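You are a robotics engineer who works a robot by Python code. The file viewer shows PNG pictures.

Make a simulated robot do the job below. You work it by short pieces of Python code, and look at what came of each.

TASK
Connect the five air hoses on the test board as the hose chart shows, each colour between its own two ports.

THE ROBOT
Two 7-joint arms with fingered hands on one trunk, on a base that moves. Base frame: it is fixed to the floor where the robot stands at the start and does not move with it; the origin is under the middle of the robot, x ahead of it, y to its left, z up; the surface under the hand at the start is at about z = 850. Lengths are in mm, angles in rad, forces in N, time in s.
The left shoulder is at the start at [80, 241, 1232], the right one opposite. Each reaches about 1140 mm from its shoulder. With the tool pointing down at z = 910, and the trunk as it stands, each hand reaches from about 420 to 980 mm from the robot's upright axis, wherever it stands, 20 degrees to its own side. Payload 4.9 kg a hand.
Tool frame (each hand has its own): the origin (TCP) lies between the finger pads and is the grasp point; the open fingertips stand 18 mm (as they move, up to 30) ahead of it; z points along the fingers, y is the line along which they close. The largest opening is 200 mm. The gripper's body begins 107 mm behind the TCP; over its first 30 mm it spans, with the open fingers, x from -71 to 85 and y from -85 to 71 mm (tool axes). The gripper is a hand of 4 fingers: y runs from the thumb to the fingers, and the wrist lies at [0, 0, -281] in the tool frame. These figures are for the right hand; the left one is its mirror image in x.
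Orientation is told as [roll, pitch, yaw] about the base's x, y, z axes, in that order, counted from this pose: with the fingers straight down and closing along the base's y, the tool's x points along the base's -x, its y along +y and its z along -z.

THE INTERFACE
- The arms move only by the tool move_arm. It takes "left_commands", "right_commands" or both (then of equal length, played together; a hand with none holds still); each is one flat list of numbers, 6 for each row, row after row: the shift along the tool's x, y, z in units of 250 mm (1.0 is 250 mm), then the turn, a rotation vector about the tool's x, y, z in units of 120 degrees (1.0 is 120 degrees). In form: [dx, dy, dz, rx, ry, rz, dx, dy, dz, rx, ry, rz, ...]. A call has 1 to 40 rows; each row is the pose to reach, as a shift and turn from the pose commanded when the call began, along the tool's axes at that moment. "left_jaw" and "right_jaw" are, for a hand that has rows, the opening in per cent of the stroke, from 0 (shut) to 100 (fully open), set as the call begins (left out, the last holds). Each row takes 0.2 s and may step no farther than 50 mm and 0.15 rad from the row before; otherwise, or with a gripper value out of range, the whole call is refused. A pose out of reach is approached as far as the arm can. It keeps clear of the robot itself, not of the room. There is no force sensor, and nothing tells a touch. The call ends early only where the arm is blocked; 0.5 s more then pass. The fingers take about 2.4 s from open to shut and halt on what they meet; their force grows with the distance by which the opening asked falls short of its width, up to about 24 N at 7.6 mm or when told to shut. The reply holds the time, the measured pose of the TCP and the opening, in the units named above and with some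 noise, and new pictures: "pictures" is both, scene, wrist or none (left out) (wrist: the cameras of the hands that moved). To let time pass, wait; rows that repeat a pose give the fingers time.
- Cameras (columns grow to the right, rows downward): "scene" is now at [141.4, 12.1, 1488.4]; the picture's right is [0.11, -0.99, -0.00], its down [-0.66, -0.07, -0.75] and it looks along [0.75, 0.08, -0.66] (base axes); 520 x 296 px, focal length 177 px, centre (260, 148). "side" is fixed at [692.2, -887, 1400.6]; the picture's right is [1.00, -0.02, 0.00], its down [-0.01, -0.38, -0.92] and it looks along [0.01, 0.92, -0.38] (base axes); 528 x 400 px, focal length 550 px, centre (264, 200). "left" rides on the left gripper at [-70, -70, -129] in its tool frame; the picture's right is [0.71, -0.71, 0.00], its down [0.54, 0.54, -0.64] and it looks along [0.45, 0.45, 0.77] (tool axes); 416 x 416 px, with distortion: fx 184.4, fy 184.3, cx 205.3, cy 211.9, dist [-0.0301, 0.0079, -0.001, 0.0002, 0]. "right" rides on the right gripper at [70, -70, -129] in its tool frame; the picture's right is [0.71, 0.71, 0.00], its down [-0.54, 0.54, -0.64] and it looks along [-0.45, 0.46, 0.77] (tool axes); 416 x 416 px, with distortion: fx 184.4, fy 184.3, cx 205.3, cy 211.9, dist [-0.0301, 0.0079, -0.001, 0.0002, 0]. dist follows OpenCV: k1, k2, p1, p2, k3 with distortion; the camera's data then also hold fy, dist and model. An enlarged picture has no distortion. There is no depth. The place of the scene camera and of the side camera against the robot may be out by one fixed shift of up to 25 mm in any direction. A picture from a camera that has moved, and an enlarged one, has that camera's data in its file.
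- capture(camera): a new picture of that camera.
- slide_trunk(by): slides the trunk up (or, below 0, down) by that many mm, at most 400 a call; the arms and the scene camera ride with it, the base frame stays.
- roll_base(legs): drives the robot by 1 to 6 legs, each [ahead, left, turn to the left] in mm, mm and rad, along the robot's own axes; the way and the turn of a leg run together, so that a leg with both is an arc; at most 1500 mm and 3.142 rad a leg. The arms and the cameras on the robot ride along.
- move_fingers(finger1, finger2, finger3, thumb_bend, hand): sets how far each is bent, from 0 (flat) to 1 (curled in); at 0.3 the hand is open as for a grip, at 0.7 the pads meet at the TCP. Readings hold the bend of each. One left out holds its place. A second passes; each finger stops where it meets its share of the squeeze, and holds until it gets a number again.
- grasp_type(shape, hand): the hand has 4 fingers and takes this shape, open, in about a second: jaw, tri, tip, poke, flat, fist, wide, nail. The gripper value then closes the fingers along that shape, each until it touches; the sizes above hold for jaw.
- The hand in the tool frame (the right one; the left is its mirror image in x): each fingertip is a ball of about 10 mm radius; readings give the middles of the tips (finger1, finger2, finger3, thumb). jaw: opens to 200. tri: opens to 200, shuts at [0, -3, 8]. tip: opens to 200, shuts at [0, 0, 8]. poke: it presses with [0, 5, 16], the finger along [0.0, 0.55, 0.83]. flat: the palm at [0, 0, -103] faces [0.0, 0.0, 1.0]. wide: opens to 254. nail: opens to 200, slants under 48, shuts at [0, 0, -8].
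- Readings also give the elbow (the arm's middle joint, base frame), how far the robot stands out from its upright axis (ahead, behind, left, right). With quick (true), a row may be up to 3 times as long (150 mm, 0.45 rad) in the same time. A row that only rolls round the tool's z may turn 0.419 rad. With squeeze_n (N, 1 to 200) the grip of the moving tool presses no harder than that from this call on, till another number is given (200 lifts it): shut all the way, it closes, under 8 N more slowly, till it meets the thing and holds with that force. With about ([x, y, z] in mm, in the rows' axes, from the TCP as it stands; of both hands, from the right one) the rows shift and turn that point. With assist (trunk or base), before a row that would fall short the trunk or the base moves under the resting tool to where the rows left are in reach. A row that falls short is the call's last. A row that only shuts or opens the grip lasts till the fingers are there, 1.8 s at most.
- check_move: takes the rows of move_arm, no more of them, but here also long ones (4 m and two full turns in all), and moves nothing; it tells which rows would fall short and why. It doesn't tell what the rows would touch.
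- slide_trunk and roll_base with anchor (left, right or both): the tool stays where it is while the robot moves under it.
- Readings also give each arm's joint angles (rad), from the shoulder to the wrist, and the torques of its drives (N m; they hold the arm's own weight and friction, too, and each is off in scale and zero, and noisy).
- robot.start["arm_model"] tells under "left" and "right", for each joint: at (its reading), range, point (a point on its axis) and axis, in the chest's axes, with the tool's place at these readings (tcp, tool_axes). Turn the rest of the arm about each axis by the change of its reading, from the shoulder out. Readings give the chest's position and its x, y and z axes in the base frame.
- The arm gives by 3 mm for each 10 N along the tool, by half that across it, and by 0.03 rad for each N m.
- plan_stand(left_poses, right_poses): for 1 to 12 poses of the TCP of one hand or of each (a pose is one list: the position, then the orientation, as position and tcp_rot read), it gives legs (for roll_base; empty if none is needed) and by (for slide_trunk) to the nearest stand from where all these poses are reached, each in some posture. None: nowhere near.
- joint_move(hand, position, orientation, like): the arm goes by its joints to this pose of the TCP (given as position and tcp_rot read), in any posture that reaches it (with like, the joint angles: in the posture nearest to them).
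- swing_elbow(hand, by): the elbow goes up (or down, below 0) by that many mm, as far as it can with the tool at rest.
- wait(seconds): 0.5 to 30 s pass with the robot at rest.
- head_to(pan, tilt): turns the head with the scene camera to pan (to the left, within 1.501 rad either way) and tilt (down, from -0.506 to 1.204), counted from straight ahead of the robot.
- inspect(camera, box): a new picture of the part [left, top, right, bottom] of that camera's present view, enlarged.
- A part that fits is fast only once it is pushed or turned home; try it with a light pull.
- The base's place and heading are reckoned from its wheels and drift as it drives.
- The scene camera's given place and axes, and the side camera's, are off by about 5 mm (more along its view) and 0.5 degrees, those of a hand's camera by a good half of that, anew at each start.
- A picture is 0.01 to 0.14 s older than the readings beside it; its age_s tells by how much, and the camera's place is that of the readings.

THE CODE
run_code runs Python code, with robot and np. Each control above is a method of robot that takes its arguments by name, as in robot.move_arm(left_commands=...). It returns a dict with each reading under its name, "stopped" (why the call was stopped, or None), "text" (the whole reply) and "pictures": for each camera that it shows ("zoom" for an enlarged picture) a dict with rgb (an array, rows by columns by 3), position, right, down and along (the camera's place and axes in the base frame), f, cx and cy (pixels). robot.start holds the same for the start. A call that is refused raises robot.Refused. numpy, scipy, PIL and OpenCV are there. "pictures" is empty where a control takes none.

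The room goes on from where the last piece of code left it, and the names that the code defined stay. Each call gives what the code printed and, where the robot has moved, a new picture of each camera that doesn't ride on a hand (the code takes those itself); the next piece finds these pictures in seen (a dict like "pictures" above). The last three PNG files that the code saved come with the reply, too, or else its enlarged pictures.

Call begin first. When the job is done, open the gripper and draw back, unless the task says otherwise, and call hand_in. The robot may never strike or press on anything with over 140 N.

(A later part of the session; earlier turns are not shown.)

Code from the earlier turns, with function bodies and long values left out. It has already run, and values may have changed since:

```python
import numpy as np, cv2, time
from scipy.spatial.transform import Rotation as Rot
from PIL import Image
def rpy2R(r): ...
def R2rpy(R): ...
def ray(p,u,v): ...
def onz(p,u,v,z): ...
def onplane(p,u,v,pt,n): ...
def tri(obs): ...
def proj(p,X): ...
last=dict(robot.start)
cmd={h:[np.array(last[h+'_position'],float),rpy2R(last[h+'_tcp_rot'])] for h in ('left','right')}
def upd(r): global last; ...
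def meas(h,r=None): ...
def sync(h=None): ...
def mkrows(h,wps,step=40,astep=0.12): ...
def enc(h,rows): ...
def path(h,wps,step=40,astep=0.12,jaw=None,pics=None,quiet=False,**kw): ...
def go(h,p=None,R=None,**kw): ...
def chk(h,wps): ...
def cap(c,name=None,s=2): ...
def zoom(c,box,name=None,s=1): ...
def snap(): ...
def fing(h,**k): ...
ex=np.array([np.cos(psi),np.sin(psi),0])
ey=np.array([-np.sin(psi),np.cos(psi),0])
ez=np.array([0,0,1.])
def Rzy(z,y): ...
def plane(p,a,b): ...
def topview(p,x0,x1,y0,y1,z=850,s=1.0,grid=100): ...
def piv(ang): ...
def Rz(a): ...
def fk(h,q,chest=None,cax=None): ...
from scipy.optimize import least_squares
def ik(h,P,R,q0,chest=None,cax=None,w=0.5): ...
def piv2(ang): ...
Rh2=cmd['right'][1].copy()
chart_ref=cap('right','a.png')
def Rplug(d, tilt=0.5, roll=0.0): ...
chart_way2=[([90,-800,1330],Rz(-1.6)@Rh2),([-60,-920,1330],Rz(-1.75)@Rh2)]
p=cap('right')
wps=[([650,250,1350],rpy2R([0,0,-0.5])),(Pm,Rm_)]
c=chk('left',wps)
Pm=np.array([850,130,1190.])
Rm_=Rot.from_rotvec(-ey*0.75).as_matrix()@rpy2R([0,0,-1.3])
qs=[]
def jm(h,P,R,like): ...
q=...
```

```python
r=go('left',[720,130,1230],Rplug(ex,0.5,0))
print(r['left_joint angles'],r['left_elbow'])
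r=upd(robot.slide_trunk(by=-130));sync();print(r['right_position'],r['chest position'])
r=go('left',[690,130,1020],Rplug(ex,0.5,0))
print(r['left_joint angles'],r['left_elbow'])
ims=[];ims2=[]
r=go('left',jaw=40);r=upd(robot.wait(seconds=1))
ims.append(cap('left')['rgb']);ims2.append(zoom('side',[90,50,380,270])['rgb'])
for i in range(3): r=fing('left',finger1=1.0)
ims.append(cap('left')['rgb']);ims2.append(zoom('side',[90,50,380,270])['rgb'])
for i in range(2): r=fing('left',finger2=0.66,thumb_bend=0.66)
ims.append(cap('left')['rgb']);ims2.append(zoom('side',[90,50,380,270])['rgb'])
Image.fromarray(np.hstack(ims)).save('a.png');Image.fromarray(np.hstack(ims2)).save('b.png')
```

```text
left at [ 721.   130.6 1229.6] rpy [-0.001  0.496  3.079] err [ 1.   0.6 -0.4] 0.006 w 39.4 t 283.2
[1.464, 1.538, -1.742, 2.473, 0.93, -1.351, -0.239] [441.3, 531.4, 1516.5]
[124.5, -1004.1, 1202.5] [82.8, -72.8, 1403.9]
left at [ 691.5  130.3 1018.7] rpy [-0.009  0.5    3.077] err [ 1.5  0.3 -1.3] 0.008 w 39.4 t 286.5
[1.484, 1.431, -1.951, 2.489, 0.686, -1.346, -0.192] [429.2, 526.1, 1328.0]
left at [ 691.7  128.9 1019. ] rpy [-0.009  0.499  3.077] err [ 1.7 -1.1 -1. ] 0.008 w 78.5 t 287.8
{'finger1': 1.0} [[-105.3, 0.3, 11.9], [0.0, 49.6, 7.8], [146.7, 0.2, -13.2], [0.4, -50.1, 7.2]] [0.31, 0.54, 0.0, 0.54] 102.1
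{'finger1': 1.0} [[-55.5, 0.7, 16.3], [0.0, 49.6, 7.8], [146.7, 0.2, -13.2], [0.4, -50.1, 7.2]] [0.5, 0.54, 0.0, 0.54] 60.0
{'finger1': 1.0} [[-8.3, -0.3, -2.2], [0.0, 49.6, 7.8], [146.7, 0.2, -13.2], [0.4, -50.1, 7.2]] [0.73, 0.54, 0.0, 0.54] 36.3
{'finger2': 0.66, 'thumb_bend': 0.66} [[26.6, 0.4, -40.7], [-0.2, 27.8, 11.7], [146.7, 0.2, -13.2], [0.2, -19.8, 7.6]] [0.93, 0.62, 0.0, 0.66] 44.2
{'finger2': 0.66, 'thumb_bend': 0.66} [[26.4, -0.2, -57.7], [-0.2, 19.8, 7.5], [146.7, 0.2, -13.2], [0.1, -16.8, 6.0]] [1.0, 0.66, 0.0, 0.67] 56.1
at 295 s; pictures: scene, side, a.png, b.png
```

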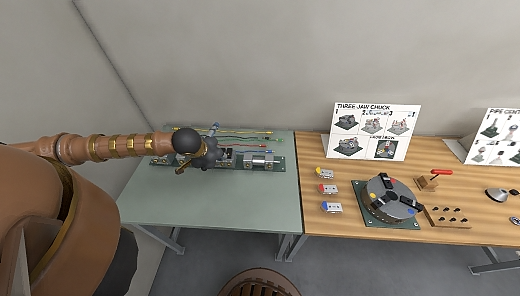

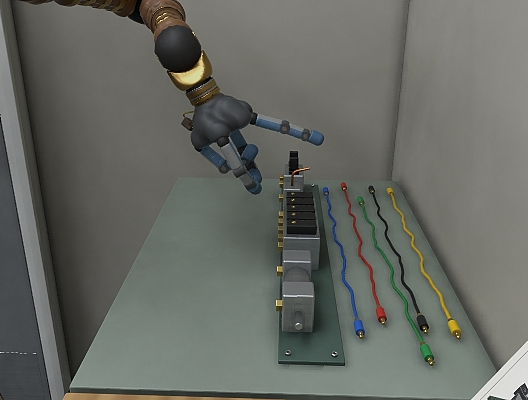

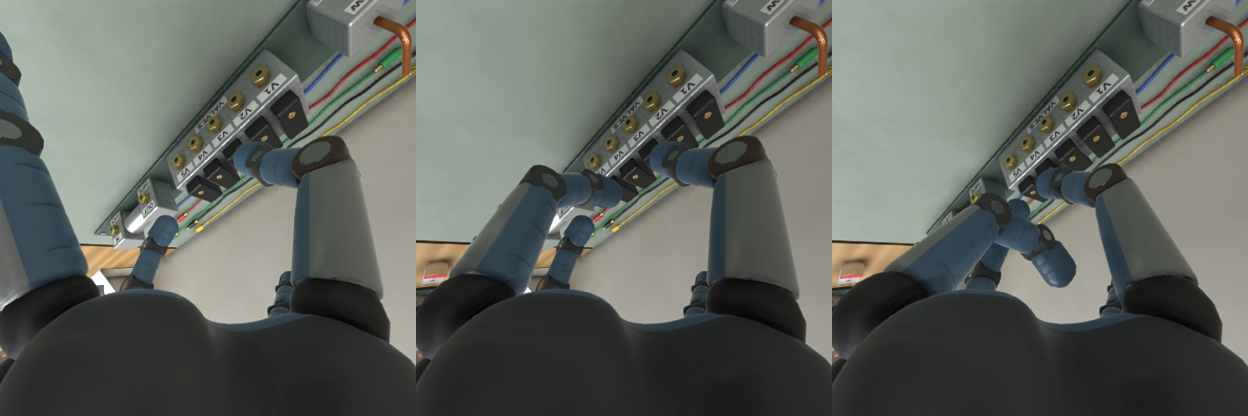

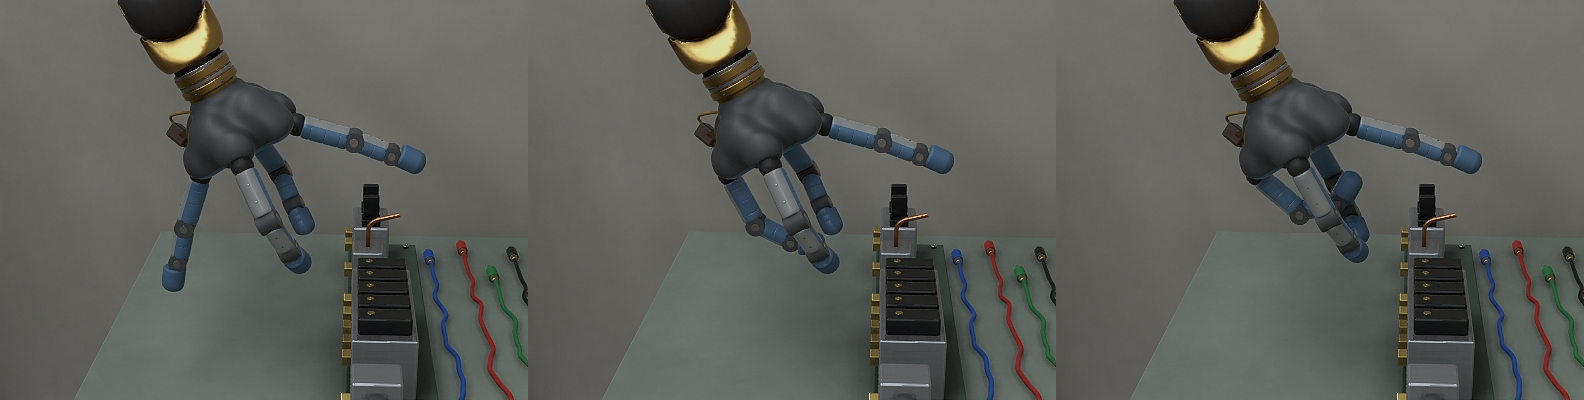

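```python
r=fing('left',finger2=0.55,thumb_bend=0.55)
ports0={'IN':[724,-120,888],'OUT':[730,-11,888],'V5':[737,84.3,888],'V4':[739.5,122,888],'V3':[742,160,888],'V2':[744,197.3,888],'V1':[746.5,234.8,888],'BLOW':[752.5,337.5,888],'CLOSE':[758,430,888],'OPEN':[760,476,888]}
def zat(c,X,half,name=None,s=2,ref=None):
    ref=ref or cap(c)
    uv=proj(ref,X).mean(0);H,W=ref['rgb'].shape[:2];hx=half*W/H
    u=np.clip(uv[0],hx,W-hx);v=np.clip(uv[1],half,H-half)
    p=zoom(c,[round(u-hx),round(v-half),round(u+hx),round(v+half)],name,s);p['tool']=meas('left');return p
r=go('left',[660,110,985],Rplug(ex,0.5,0))
V_1=zat('left',ports0['V3'],70,'a.png')
V_s=zat('side',ports0['V4'],34,'b.png')
print(proj(V_1,[ports0[k] for k in ['V5','V4','V3','V2','V1']])*2)
```

```text
{'finger2': 0.55, 'thumb_bend': 0.55} [[26.4, -0.2, -57.7], [-0.1, 42.5, 6.9], [146.7, 0.2, -13.2], [-0.1, -46.3, 6.8]] [1.0, 0.57, 0.0, 0.55] 69.0
left at [660.7 109.7 983.9] rpy [-0.009  0.5    3.077] err [ 0.7 -0.3 -1.1] 0.008 w 69.9 t 297.5
[[172.805 641.557]
 [284.783 539.208]
 [413.48  421.497]
 [557.962 287.379]
 [727.932 131.913]]
at 297 s; pictures: scene, side, a.png, b.png
```

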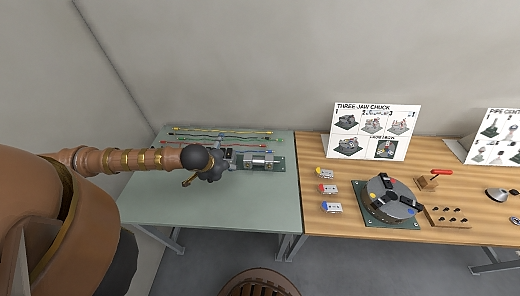

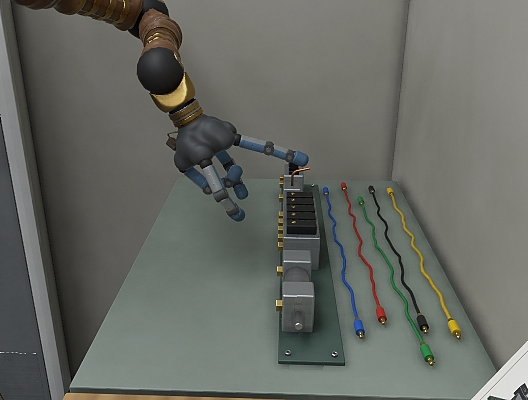

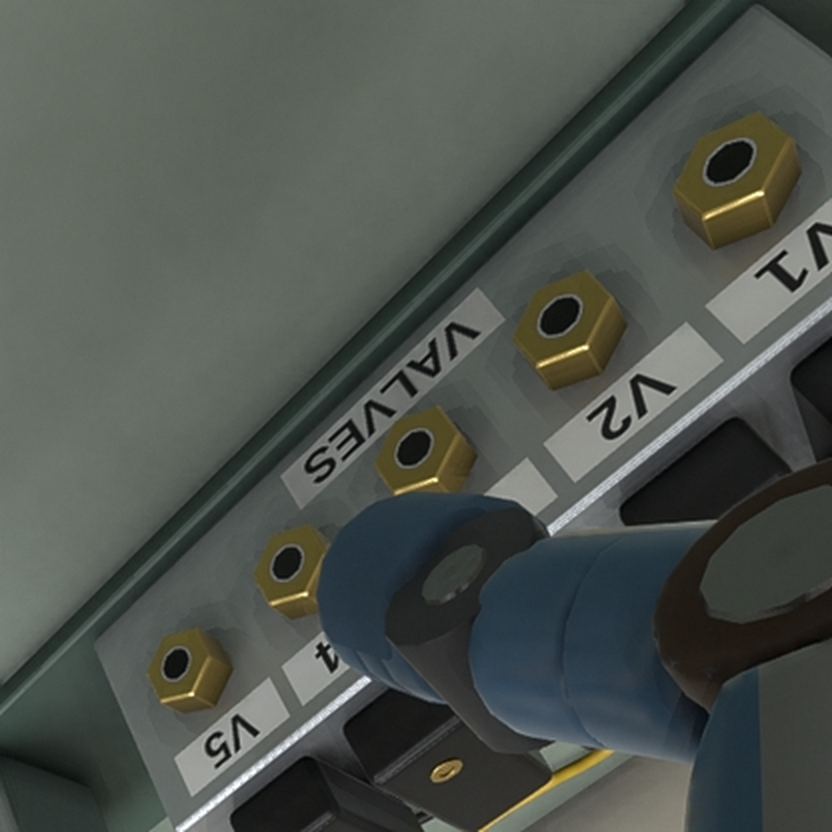

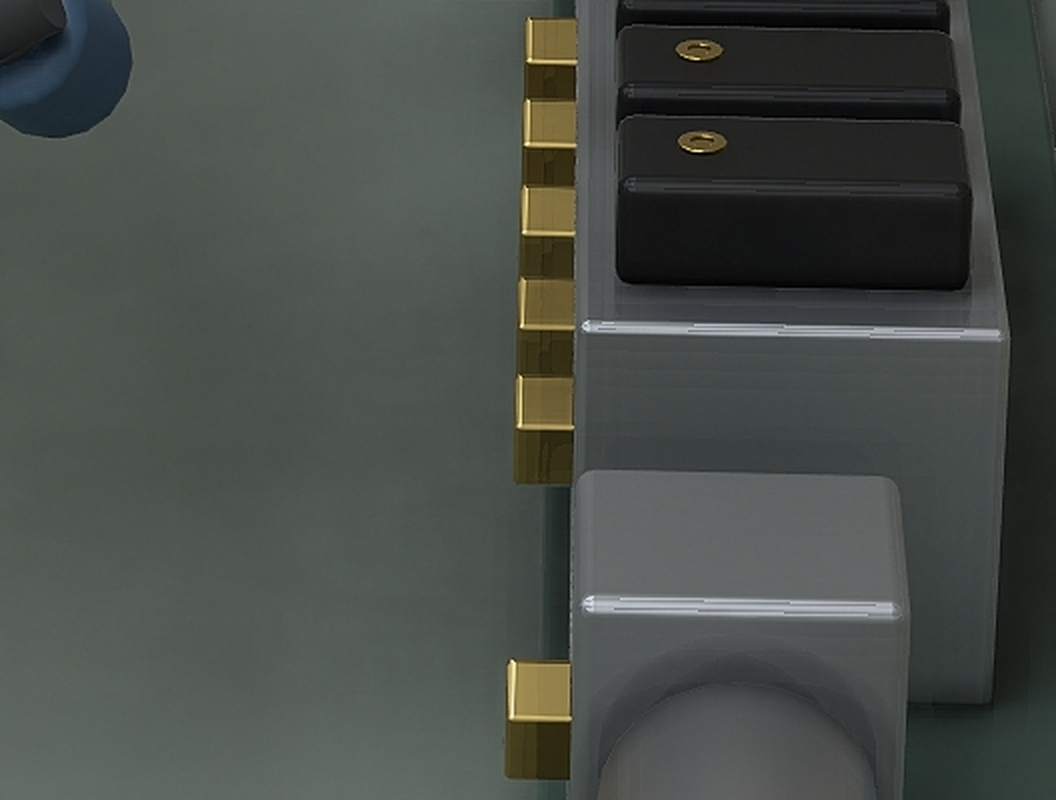

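```python
from scipy import ndimage as ndi
def holes(p):
    im=cv2.GaussianBlur(p['rgb'].astype('float32'),(0,0),0.7);g=im.mean(2)
    brass=(im[...,0]>im[...,2]*1.5)&(im[...,1]>im[...,2]*1.3)&(im[...,0]>im[...,1]*0.98)&(g>35)
    lab,n=ndi.label(g<42);out=[]
    for i,sl in enumerate(ndi.find_objects(lab)):
        m=lab==i+1;a=m.sum()
        if a<25 or a>6000: continue
        rr=np.sqrt(a/np.pi);d=ndi.distance_transform_edt(~m)
        ring=(d>0.35*rr+1.5)&(d<0.7*rr+2.5)
        if brass[ring].mean()<0.8: continue
        cy,cx=ndi.center_of_mass(m);out.append((cx+0.5,cy+0.5,a))
    return out
print(holes(V_1))
OBS=[]
def survey(names,half=34,save=None):
    ref=cap('left');ims=[]
    for k in names:
        uv=proj(ref,ports0[k])[0]
        if not(12<uv[0]<404 and 12<uv[1]<330): continue
        p=zat('left',ports0[k],half,ref=ref);uv=proj(p,ports0[k])[0];hs=holes(p)
        if not hs: continue
        h_=min(hs,key=lambda h:np.hypot(h[0]-uv[0],h[1]-uv[1]))
        dist=np.linalg.norm(np.array(ports0[k])-p['position']);e=np.hypot(h_[0]-uv[0],h_[1]-uv[1])/p['f']*dist
        if e<11: OBS.append((k,p,h_[0],h_[1]));print(k,round(e,1),end='; ')
    print()
def dvec(a): return Rz(a)@ex
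poses=[([660,110,985],0,0.5,0),([640,40,975],0.5,0.8,-0.3),([680,-80,990],0,0.4,-0.3),([640,-170,975],0.4,0.8,0.0),([640,-40,990],-0.5,0.6,0.2),([650,180,990],-0.6,0.6,0.2),([660,190,975],0.3,0.8,-0.4),([690,330,1000],0,0.4,-0.2),([670,380,985],0.4,0.8,-0.4),([680,400,1000],-0.4,0.6,-0.1)]
for P,yw,ti,ro in poses:
    wp=[(P,Rplug(dvec(yw),ti,ro))];c=robot.check_move(left_commands=enc('left',mkrows('left',wp,400,1.0)))
    if 'every row is in reach' not in c['text']: print('skip',P,c['text'][:150]);continue
    r=path('left',wp,quiet=True);r=upd(robot.wait(seconds=0.5));print(P,r['left_elbow'],r['left_joint angles'],r['chest position'])
    survey(ports0.keys())
```

```text
[(np.float64(364.8466666666667), np.float64(81.01333333333334), np.int64(300)), (np.float64(279.97257383966246), np.float64(158.10337552742615), np.int64(237)), (np.float64(206.96994535519124), np.float64(224.16666666666666), np.int64(183)), (np.float64(143.59395973154363), np.float64(281.62080536912754), np.int64(149)), (np.float64(88.08536585365853), np.float64(332.0691056910569), np.int64(123))]
[660, 110, 985] [434.3, 517.3, 1293.0] [1.459, 1.358, -2.059, 2.515, 0.55, -1.396, -0.127] [82.7, -73.1, 1403.9]
V5 6.2; V4 6.3; V3 7.0; V2 7.5; V1 7.9; 
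[640, 40, 975] [658.8, 239.4, 1337.3] [0.604, 1.47, -2.222, 2.32, 0.805, -2.007, 0.894] [82.9, -75.3, 1405.2]
V5 5.8; V4 5.9; V3 6.5; V2 7.1; V1 7.4; BLOW 9.7; 
[680, -80, 990] [672.0, 208.4, 1419.3] [0.545, 1.627, -2.065, 2.175, 1.035, -1.552, 0.347] [83.9, -76.7, 1413.1]
IN 6.1; OUT 5.8; V5 5.6; V4 6.0; 
[640, -170, 975] [667.4, 67.7, 1351.3] [0.227, 1.492, -2.121, 2.126, 0.815, -1.876, 1.096] [82.9, -76.5, 1405.7]
IN 7.3; OUT 9.0; V5 10.4; 
[640, -40, 990] [584.4, 397.7, 1487.2] [0.998, 1.817, -2.356, 2.489, 0.204, -0.754, 0.387] [82.5, -74.7, 1404.0]
IN 7.7; OUT 6.9; 
[650, 180, 990] [413.6, 519.7, 1550.3] [1.482, 1.969, -2.464, 2.335, 0.014, -0.131, 0.127] [82.3, -74.5, 1406.5]
V5 8.0; V3 8.8; V2 9.4; V1 10.4; 
[660, 190, 975] [535.9, 446.9, 1318.0] [1.152, 1.436, -2.351, 2.471, 0.265, -1.904, 0.305] [83.8, -74.4, 1404.2]
V2 4.3; V1 4.5; BLOW 6.4; CLOSE 7.0; 
[690, 330, 1000] [391.7, 538.2, 1524.0] [1.564, 1.895, -2.234, 2.353, 0.747, -0.904, -0.234] [82.7, -73.8, 1406.6]
BLOW 7.7; CLOSE 7.1; OPEN 10.5; 
[670, 380, 985] [372.0, 558.3, 1395.5] [1.604, 1.618, -2.375, 2.421, 0.154, -1.503, 0.127] [82.6, -73.6, 1406.6]
CLOSE 7.5; OPEN 9.6; 
[680, 400, 1000] [306.8, 544.4, 1568.2] [1.744, 2.012, -2.445, 2.194, 0.105, -0.166, -0.155] [82.4, -73.2, 1406.6]
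BLOW 7.4; CLOSE 7.4;
at 322 s; pictures: scene, side, 343_zoom.png, 344_zoom.png, 345_zoom.png
```

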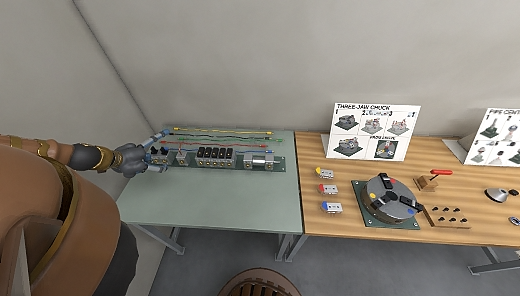

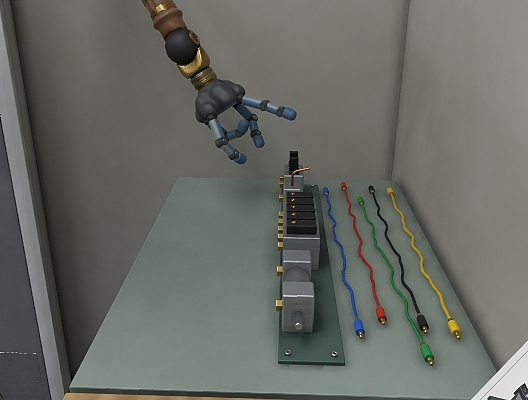

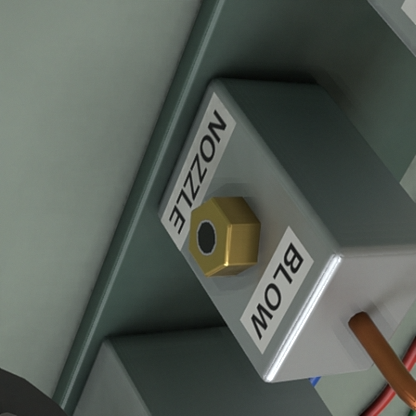

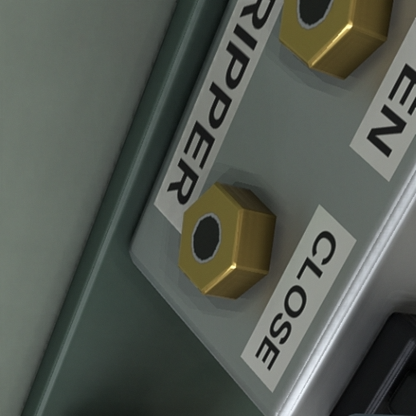

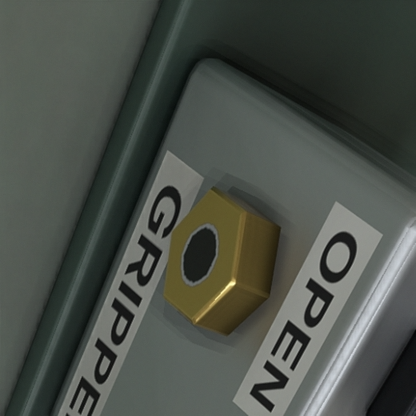

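```python
def fixcam(p,he):
    B=np.stack([p['right'],p['down'],p['along']],1);q=dict(p)
    q['position']=np.array(p['position'])+B@he[:3];B2=B@Rot.from_rotvec(he[3:6]).as_matrix()
    q['right'],q['down'],q['along']=B2.T;return q
names=list(ports0)
def res(x):
    he=x[:6];X=x[6:].reshape(-1,3);out=[]
    for k,p,u,v in OBS:
        q=fixcam(p,he);Xk=X[names.index(k)];dist=np.linalg.norm(Xk-q['position'])
        out+=list((proj(q,Xk)[0]-[u,v])/q['f']*dist)
    return np.r_[out,he[:3]/3*0.5,he[3:]/0.006*0.5]
s=least_squares(res,np.r_[np.zeros(6),np.array([ports0[k] for k in names],float).ravel()],x_scale=np.r_[np.ones(3),np.ones(3)*0.005,np.ones(30)])
HE=s.x[:6];print(HE);PT={k:s.x[6+3*i:9+3*i] for i,k in enumerate(names)}
for k in names: print(k,PT[k],PT[k]@ex,PT[k]@ey)
print(np.round(s.fun[:-6].reshape(-1,2),1).tolist(),s.fun[:-6].std())
```

```text
[ 2.221 -2.555 -0.318  0.001 -0.002 -0.004]
IN [ 724.268 -120.102  893.021] 730.0117475548885 -77.91591772035319
OUT [730.98   -9.948 892.591] 730.3278221800483 32.44200211753604
V5 [736.451  85.753 893.421] 730.2418619552751 128.29898409042812
V4 [738.581 122.765 893.384] 730.222911619091 165.37265726744178
V3 [740.955 159.906 893.596] 730.4395514366262 202.58863003622687
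V2 [743.215 196.952 892.967] 730.5480991038528 239.70315575732872
V1 [745.556 234.064 892.755] 730.7339126522484 276.88824152218064
BLOW [751.47  335.088 892.209] 730.7818638231902 378.08537787213504
CLOSE [757.542 428.288 891.583] 731.4417559334235 471.4805118865237
OPEN [756.243 470.56  896.296] 727.693905151683 513.6062414227381
[[0.2, -0.3], [0.1, -0.1], [0.3, 0.0], [0.1, -0.3], [0.1, -0.2], [-0.5, 0.4], [-0.3, 0.3], [-0.0, 0.2], [-0.5, -0.2], [-0.5, -0.2], [-0.9, -0.9], [-0.5, -0.3], [-0.6, -0.3], [-0.1, 0.1], [0.1, -0.1], [0.0, 0.3], [-0.1, -0.1], [0.5, 0.6], [0.4, -0.0], [0.6, 0.3], [-0.5, -0.8], [-0.4, -0.2], [-0.6, -0.6], [-0.6, -0.5], [1.2, 1.2], [1.2, 1.1], [1.0, 0.9], [1.0, 0.9], [0.1, -0.5], [-0.1, -0.3], [-0.1, 0.1], [-1.4, -1.4], [0.1, -0.1], [0.2, 0.5], [0.2, 0.3]] 0.5531781125094449
at 322 s; pictures: none, as the robot has not moved
```

```python
def mkP(x):
    a,x0,z0,sl=x[6:10];e1=np.array([np.cos(a),np.sin(a),0]);e2=np.array([-np.sin(a),np.cos(a),0])
    return np.array([e1*x0+e2*y+ez*(z0+sl*(y-200)) for y in x[10:]])
def res2(x):
    return np.r_[res(np.r_[x[:6],mkP(x).ravel()]),x[9]/0.003*0.5]
s=least_squares(res2,np.r_[HE,-0.06,730,893,0,[PT[k]@ey for k in names]],x_scale=np.r_[np.ones(3),np.ones(3)*0.005,0.003,1,1,0.003,np.ones(10)])
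HE=s.x[:6];print(s.x,s.fun[:-7].std());PT=dict(zip(names,mkP(s.x)))
psi=s.x[6];ex=np.array([np.cos(psi),np.sin(psi),0]);ey=np.array([-np.sin(psi),np.cos(psi),0])
for k in names: print(k,PT[k])
r=go('left',[660,250,1100],Rplug(ex,0.5,0))
Sa=zat('side',PT['IN']+[0,40,0],34,'a.png');Sb=zat('side',PT['CLOSE']+[0,0,20],34,'b.png')
```

```text
[  2.612  -2.961  -0.329   0.001  -0.002  -0.003  -0.06  730.165 893.03   -0.002 -75.496  34.692 130.637 167.734 204.775 241.938 279.077 380.419
 473.535 517.678] 0.6395401169397656
IN [ 724.283 -119.395  893.523]
OUT [730.928  -9.408 893.326]
V5 [736.715  86.363 893.155]
V4 [738.952 123.393 893.088]
V3 [741.186 160.366 893.022]
V2 [743.427 197.461 892.955]
V1 [745.667 234.533 892.889]
BLOW [751.779 335.69  892.707]
CLOSE [757.395 428.637 892.541]
OPEN [760.057 472.699 892.462]
left at [ 660.5  248.5 1099.2] rpy [-0.003  0.495  3.083] err [ 0.5 -1.5 -0.8] 0.006 w 69.7 t 323.7
at 324 s; pictures: scene, side, a.png, b.png
```

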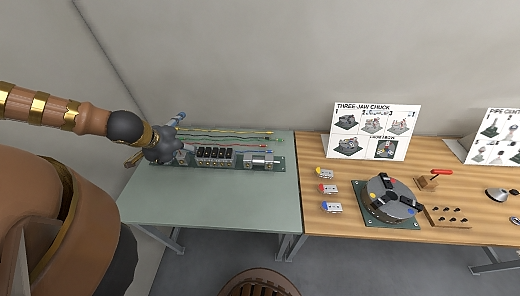

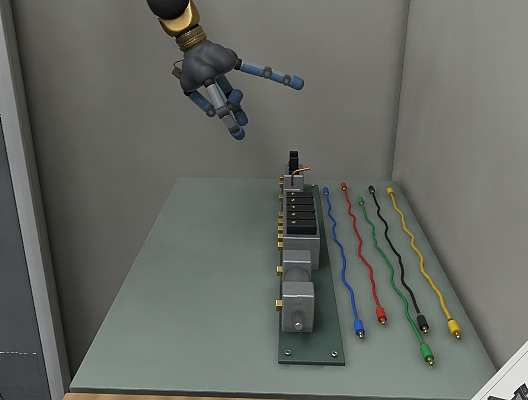

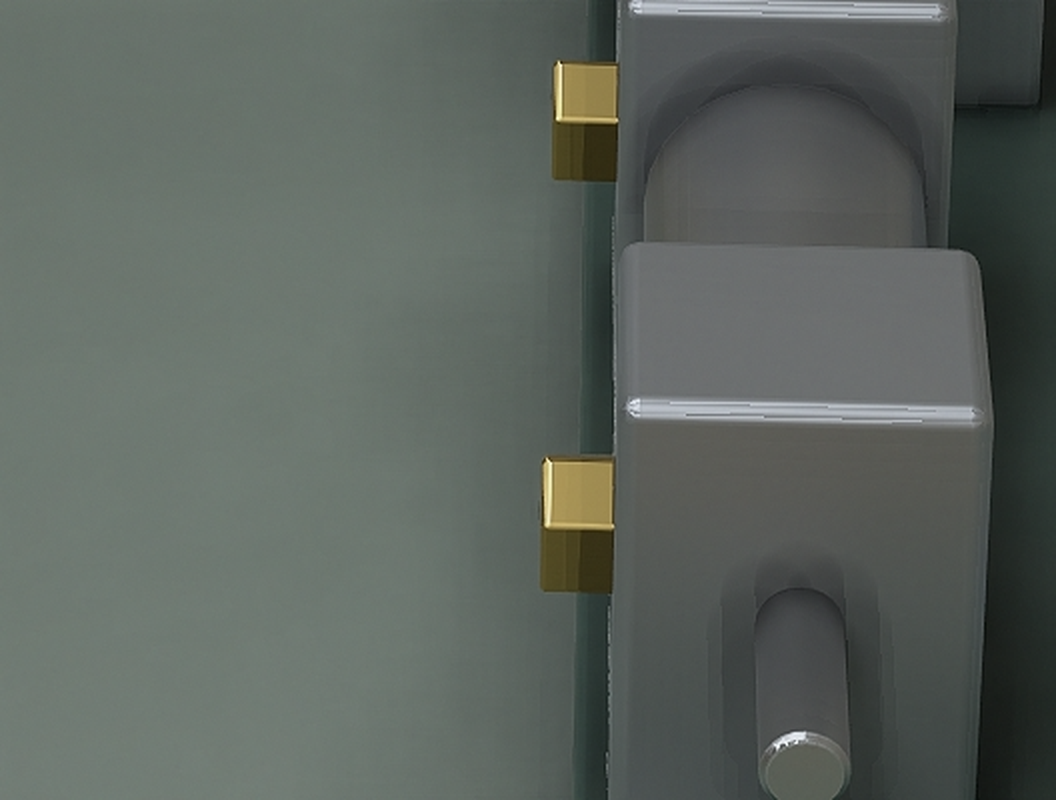

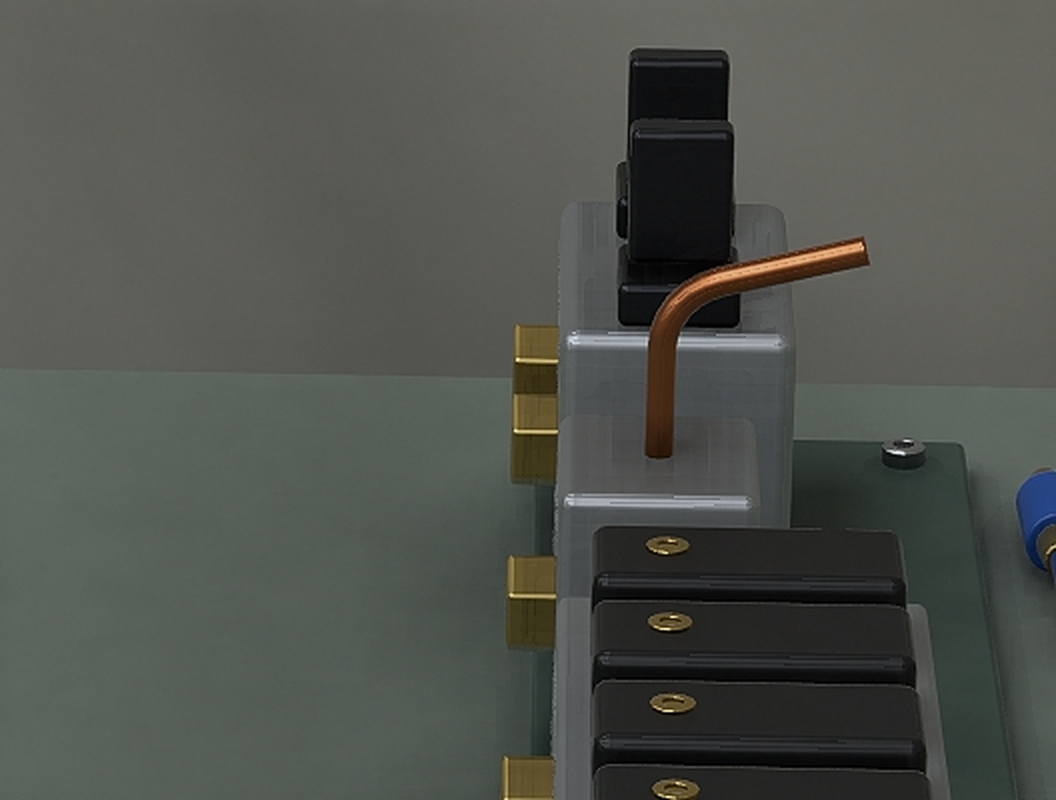

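```python
SO=[('IN',Sa,540,524.5),('OUT',Sa,552,121),('BLOW',Sb,507,603.5),('CLOSE',Sb,512,438.5),('OPEN',Sb,513.5,368),('V5',V_s,514.5,430),('V4',V_s,517.5,330),('V3',V_s,520.5,236.5),('V2',V_s,523,149),('V1',V_s,525.5,65.5)]
def res3(x):
    out=[]
    for k,p,u,v in SO:
        q=fixcam(p,x);out+=list((proj(q,PT[k])[0]-[u/2,v/2])/q['f']*np.linalg.norm(PT[k]-q['position']))
    return np.r_[out,x[:3]/15*0.3,x[3:]/0.009*0.3]
s=least_squares(res3,np.zeros(6),x_scale=[5,5,5,.005,.005,.005]);SE=s.x;print(SE,np.round(s.fun[:-6].reshape(-1,2),2).tolist())
def F(p):  # corrected camera
    return fixcam(p,SE if abs(p['position'][1]+887)<1 else HE)
print('pipe tip',onplane(F(Sb),866/2,250/2,PT['BLOW'],ey),'pipe bend',onplane(F(Sb),690/2,290/2,PT['BLOW'],ey),'jaw top',onplane(F(Sb),680/2,125/2,PT['CLOSE'],ey),'solenoid',onplane(F(V_s),965/2,160/2,PT['V5'],ey))
r=go('left',[850,-60,1020],Rplug(-ey,0.3,0));print(r['left_joint angles'])
ref=cap('left','a.png')
M1=zat('left',[940,-130,858],75,'b.png')
M1s=zat('side',[940,-130,858],55,'c.png')
```

```text
[-4.912  5.773 22.982 -0.002  0.007  0.004] [[0.12, -0.11], [0.11, -0.11], [0.08, -0.36], [0.03, 0.0], [0.16, 0.0], [-0.06, -0.02], [-0.07, 0.11], [-0.13, 0.18], [-0.12, 0.1], [-0.13, 0.21]]
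pipe tip [821.592 331.472 968.667] pipe bend [787.193 333.55  959.903] jaw top [792.029 426.544 963.775] solenoid [809.521  81.964 943.783]
left at [ 851.6  -61.2 1018.1] rpy [-0.002  0.298  1.51 ] err [ 1.6 -1.2 -1.9] 0.003 w 69.7 t 327.7
[0.857, 1.672, -1.944, 1.648, 1.847, -0.944, -2.244]
at 328 s; pictures: scene, side, a.png, b.png, c.png
```

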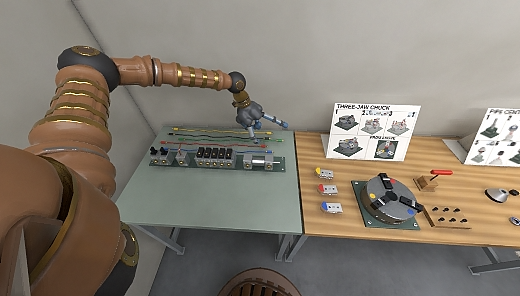

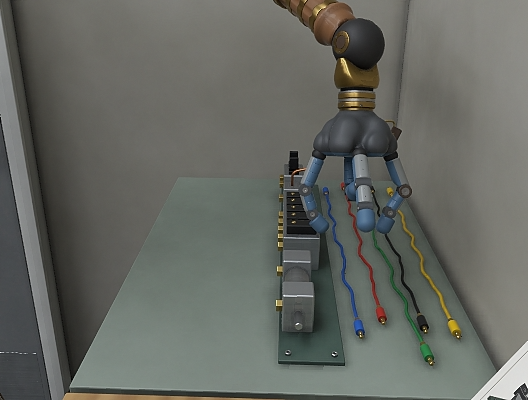

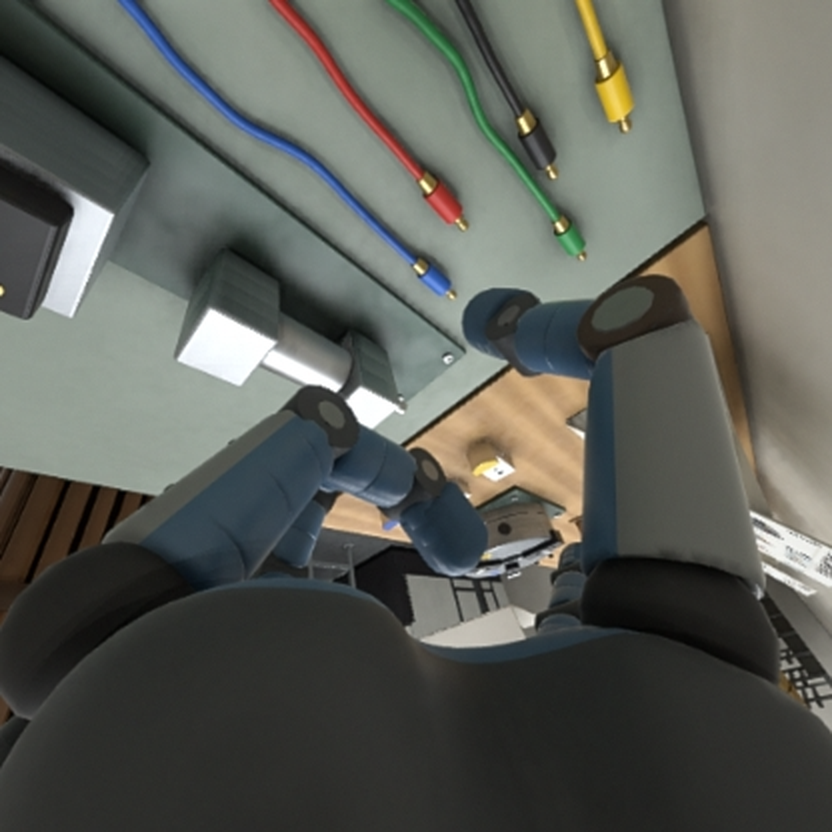

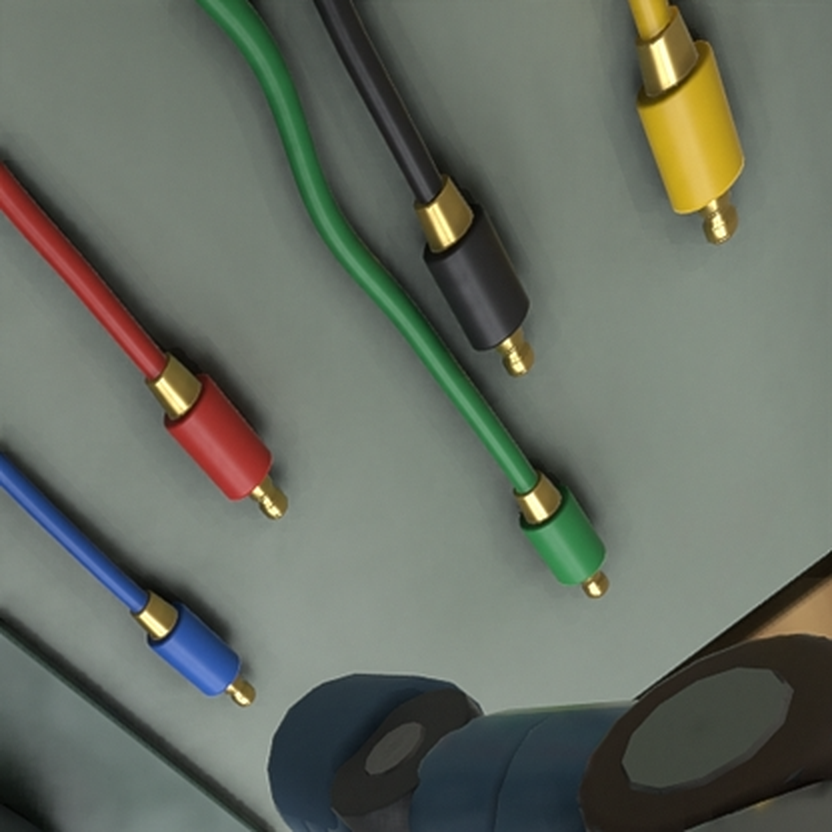

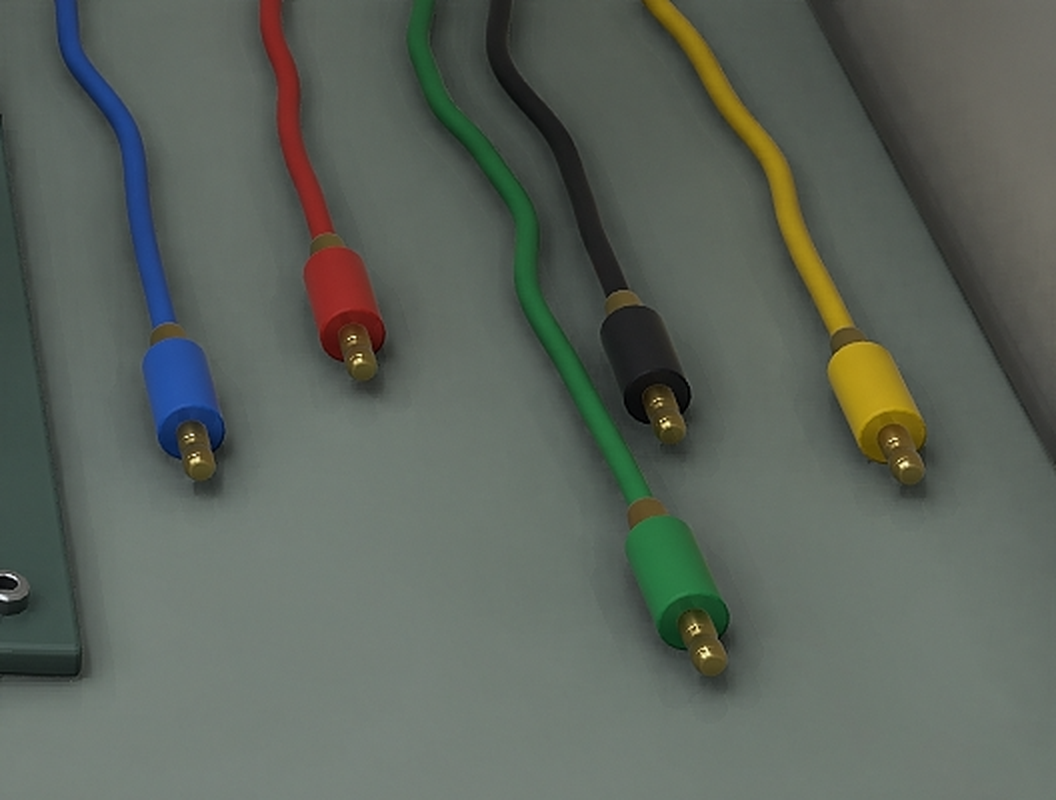

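```python
D={'blue':[(243,694),(142,607),(200,465),(166,336)],'red':[(274,506),(160,372),(362,365),(325,247)],'green':[(596,585),(527,483),(710,657),(644,511)],'black':[(517,361),(430,193),(670,428),(621,303)],'yellow':[(720,228),(657,28),(908,469),(845,340)]}
PL={}
for k,(a,b,c,d) in D.items():
    t,e1=tri([(F(M1),a[0]/2,a[1]/2),(F(M1s),c[0]/2,c[1]/2)]);cc,e2=tri([(F(M1),b[0]/2,b[1]/2),(F(M1s),d[0]/2,d[1]/2)])
    PL[k]=(t,cc);print(k,t,e1,cc,e2,np.linalg.norm(t-cc),(t-cc)/np.linalg.norm(t-cc))
zt=np.mean([PL[k][0][2] for k in PL])
for n,u,v in [('rs1',165,422),('rs2',208,376),('rf1',233,499),('rf2',271,458)]: print(n,onz(F(M1),u/2,v/2,zt))
print('plate edge',onz(F(M1),10/2,622/2,856),onz(F(M1),250/2,826/2,856))
print('wall/table',onz(F(ref),662/2,5/2,850),onz(F(ref),705/2,217/2,850))
Image.fromarray(topview(F(ref),700,1100,-300,100,z=857,s=2,grid=50)).save('a.png')
```

```text
blue [ 859.84  -152.251  854.169] [1.8, 1.8] [ 861.056 -105.51   854.963] [2.1, 2.1] 46.763739702866054 [-0.026 -1.    -0.017]
red [ 903.702 -115.98   854.025] [2.0, 2.0] [905.992 -68.859 854.08 ] [2.5, 2.5] 47.17746848638642 [-0.049 -0.999 -0.001]
green [ 952.319 -217.481  854.476] [2.7, 2.7] [ 952.941 -169.932  854.396] [2.9, 2.9] 47.55323185901358 [-0.013 -1.     0.002]
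black [ 966.956 -140.105  853.833] [2.4, 2.4] [969.97  -92.589 854.112] [2.7, 2.7] 47.6123801489709 [-0.063 -0.998 -0.006]
yellow [1014.873 -155.41   853.893] [2.8, 2.8] [1017.608 -107.692  854.205] [3.2, 3.2] 47.79693329110406 [-0.057 -0.998 -0.007]
rs1 [901.378 -78.103 854.079]
rs2 [915.348 -79.437 854.079]
rf1 [ 899.751 -105.906  854.079]
rf2 [ 913.12  -106.463  854.079]
plate edge [837.489 -77.811 856.   ] [ 827.523 -193.829  856.   ]
wall/table [1055.645 -118.417  850.   ] [1045.353 -284.706  850.   ]
at 328 s; pictures: a.png
```

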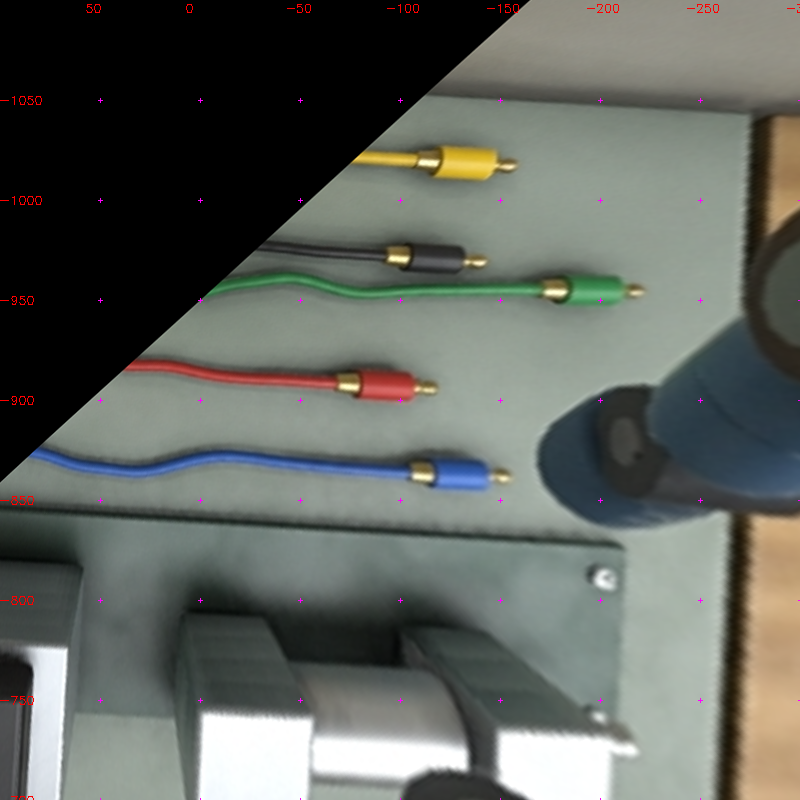

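```python
wp=[([800,50,1130],Rplug(dvec(-0.8),0.4,0)),([800,250,1130],Rplug(ex,0.4,0)),([900,390,1060],Rplug(ey,0.3,0))]
c=chk('left',wp)
if 'every row is in reach' in c['text']:
    r=path('left',wp);print(r['left_joint angles'],r['left_elbow'])
    ref2=cap('left','a.png')
    M2=zat('left',[980,450,858],70,'b.png')
    Image.fromarray(topview(F(ref2),700,1150,200,750,z=857,s=2,grid=50)).save('c.png')
```

```text
every row is in reach
left fingertips at the last pose, as now bent (base frame): [[901.0, 397.0, 1122.0], [947.0, 389.0, 1052.0], [908.0, 524.0, 1116.0], [854.0, 394.0, 1052.0]]
left at [ 900.1  388.7 1060.3] rpy [ 0.002  0.307 -1.629] err [ 0.1 -1.3  0.3] 0.007 w 69.7 t 334.0
[1.21, 1.726, -1.939, 1.482, 1.489, -1.363, 0.529] [531.7, 461.1, 1463.5]
at 334 s; pictures: scene, side, a.png, b.png, c.png
```

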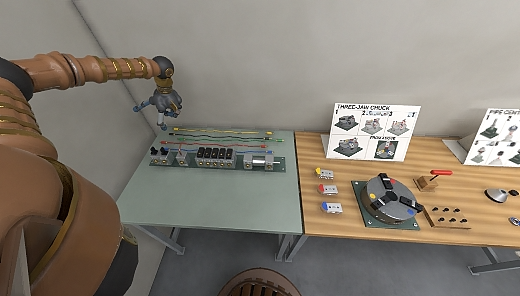

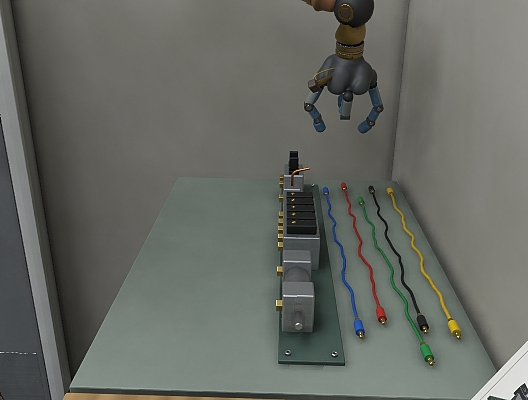

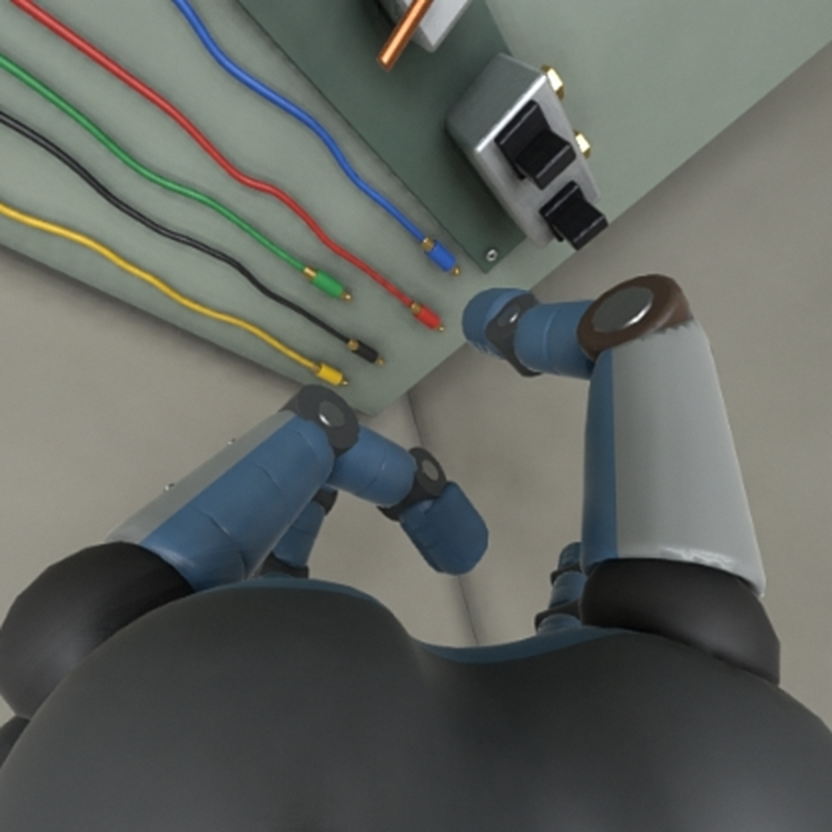

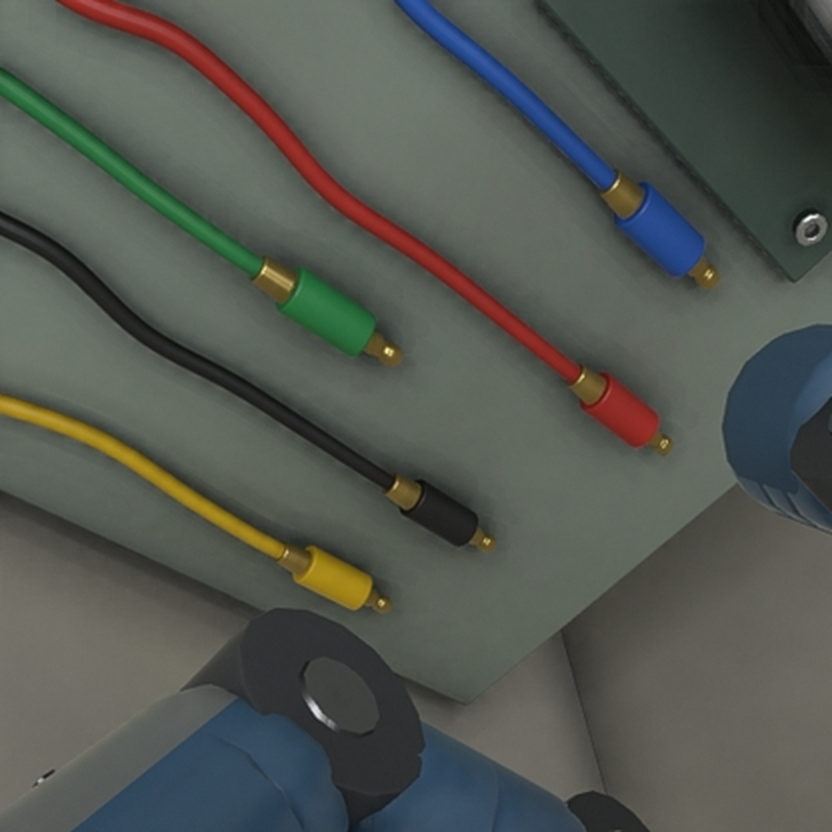

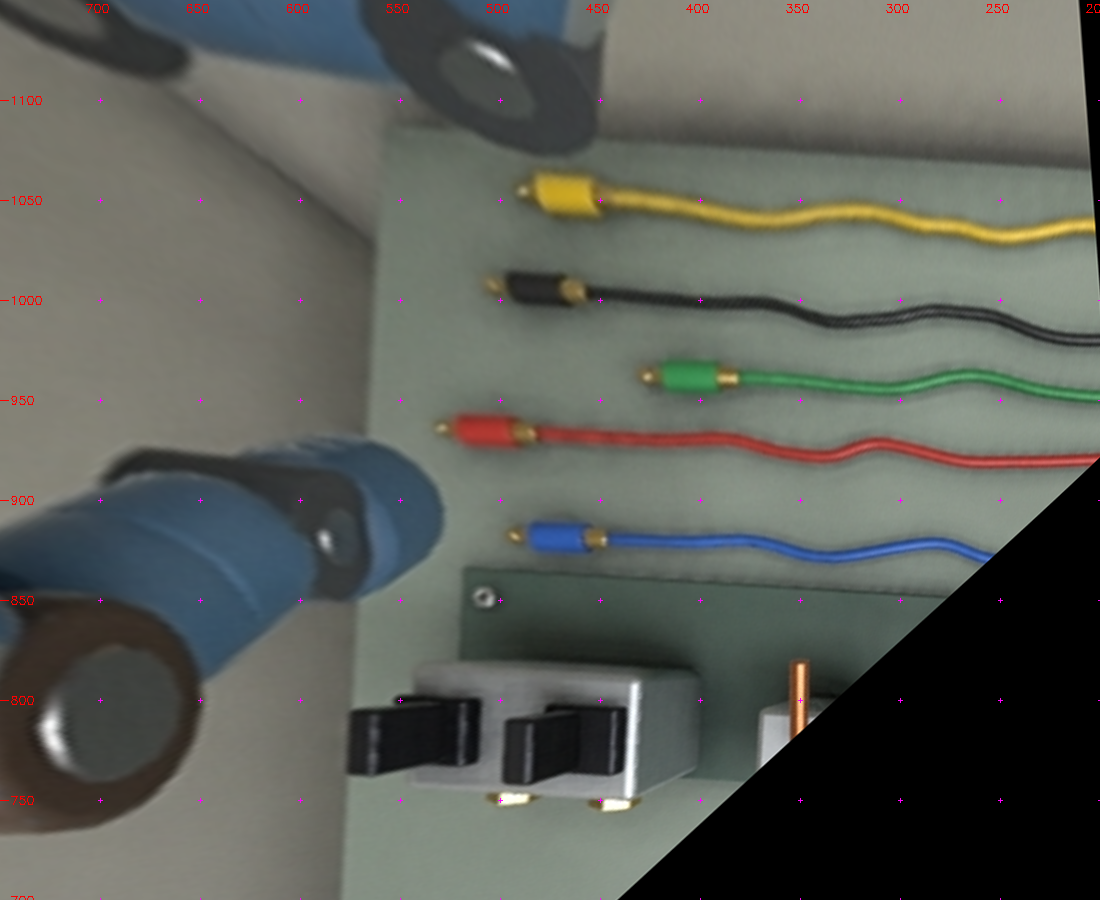

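```python
tip=onz(F(M2),391/2,355/2,857);col=onz(F(M2),261/2,272/2,857);print(tip,col,np.linalg.norm(tip-col))
def body(tip,col):
    d=(tip-col);d[2]=0;d/=np.linalg.norm(d);return (tip+col)/2-d*0.0,d
bc,d=body(tip,col)
Rg=Rplug(d,0.5,0)
def tcp_for(pinch,R): return np.array(pinch,float)-R@np.array([0,0,8.])
r=fing('left',finger2=0.63,thumb_bend=0.63)
r=go('left',tcp_for(bc+[0,0,60],Rg),Rg,step=25);r=upd(robot.wait(seconds=0.5));print(r['left_fingertips'],r['left_joint angles'])
M3=zat('left',bc,45,'a.png');ref=cap('left','b.png')
```

```text
[962.426 427.483 857.   ] [961.892 381.608 857.   ] 45.87803440647966
{'finger2': 0.63, 'thumb_bend': 0.63} [[26.0, -0.2, -56.6], [0.4, 27.4, 8.1], [146.7, 0.2, -13.2], [0.6, -23.6, 6.9]] [1.0, 0.63, 0.0, 0.64] 57.8
left at [964.4 400.3 924. ] rpy [ 0.002  0.508 -1.582] err [ 2.286 -0.41  -0.021] 0.008 w 57.7 t 338.1
[[26.0, -0.2, -56.6], [0.4, 27.4, 8.1], [146.7, 0.2, -13.2], [0.6, -23.6, 6.9]] [0.939, 1.52, -2.119, 1.089, 1.312, -1.302, 0.581]
at 339 s; pictures: scene, side, a.png, b.png
```

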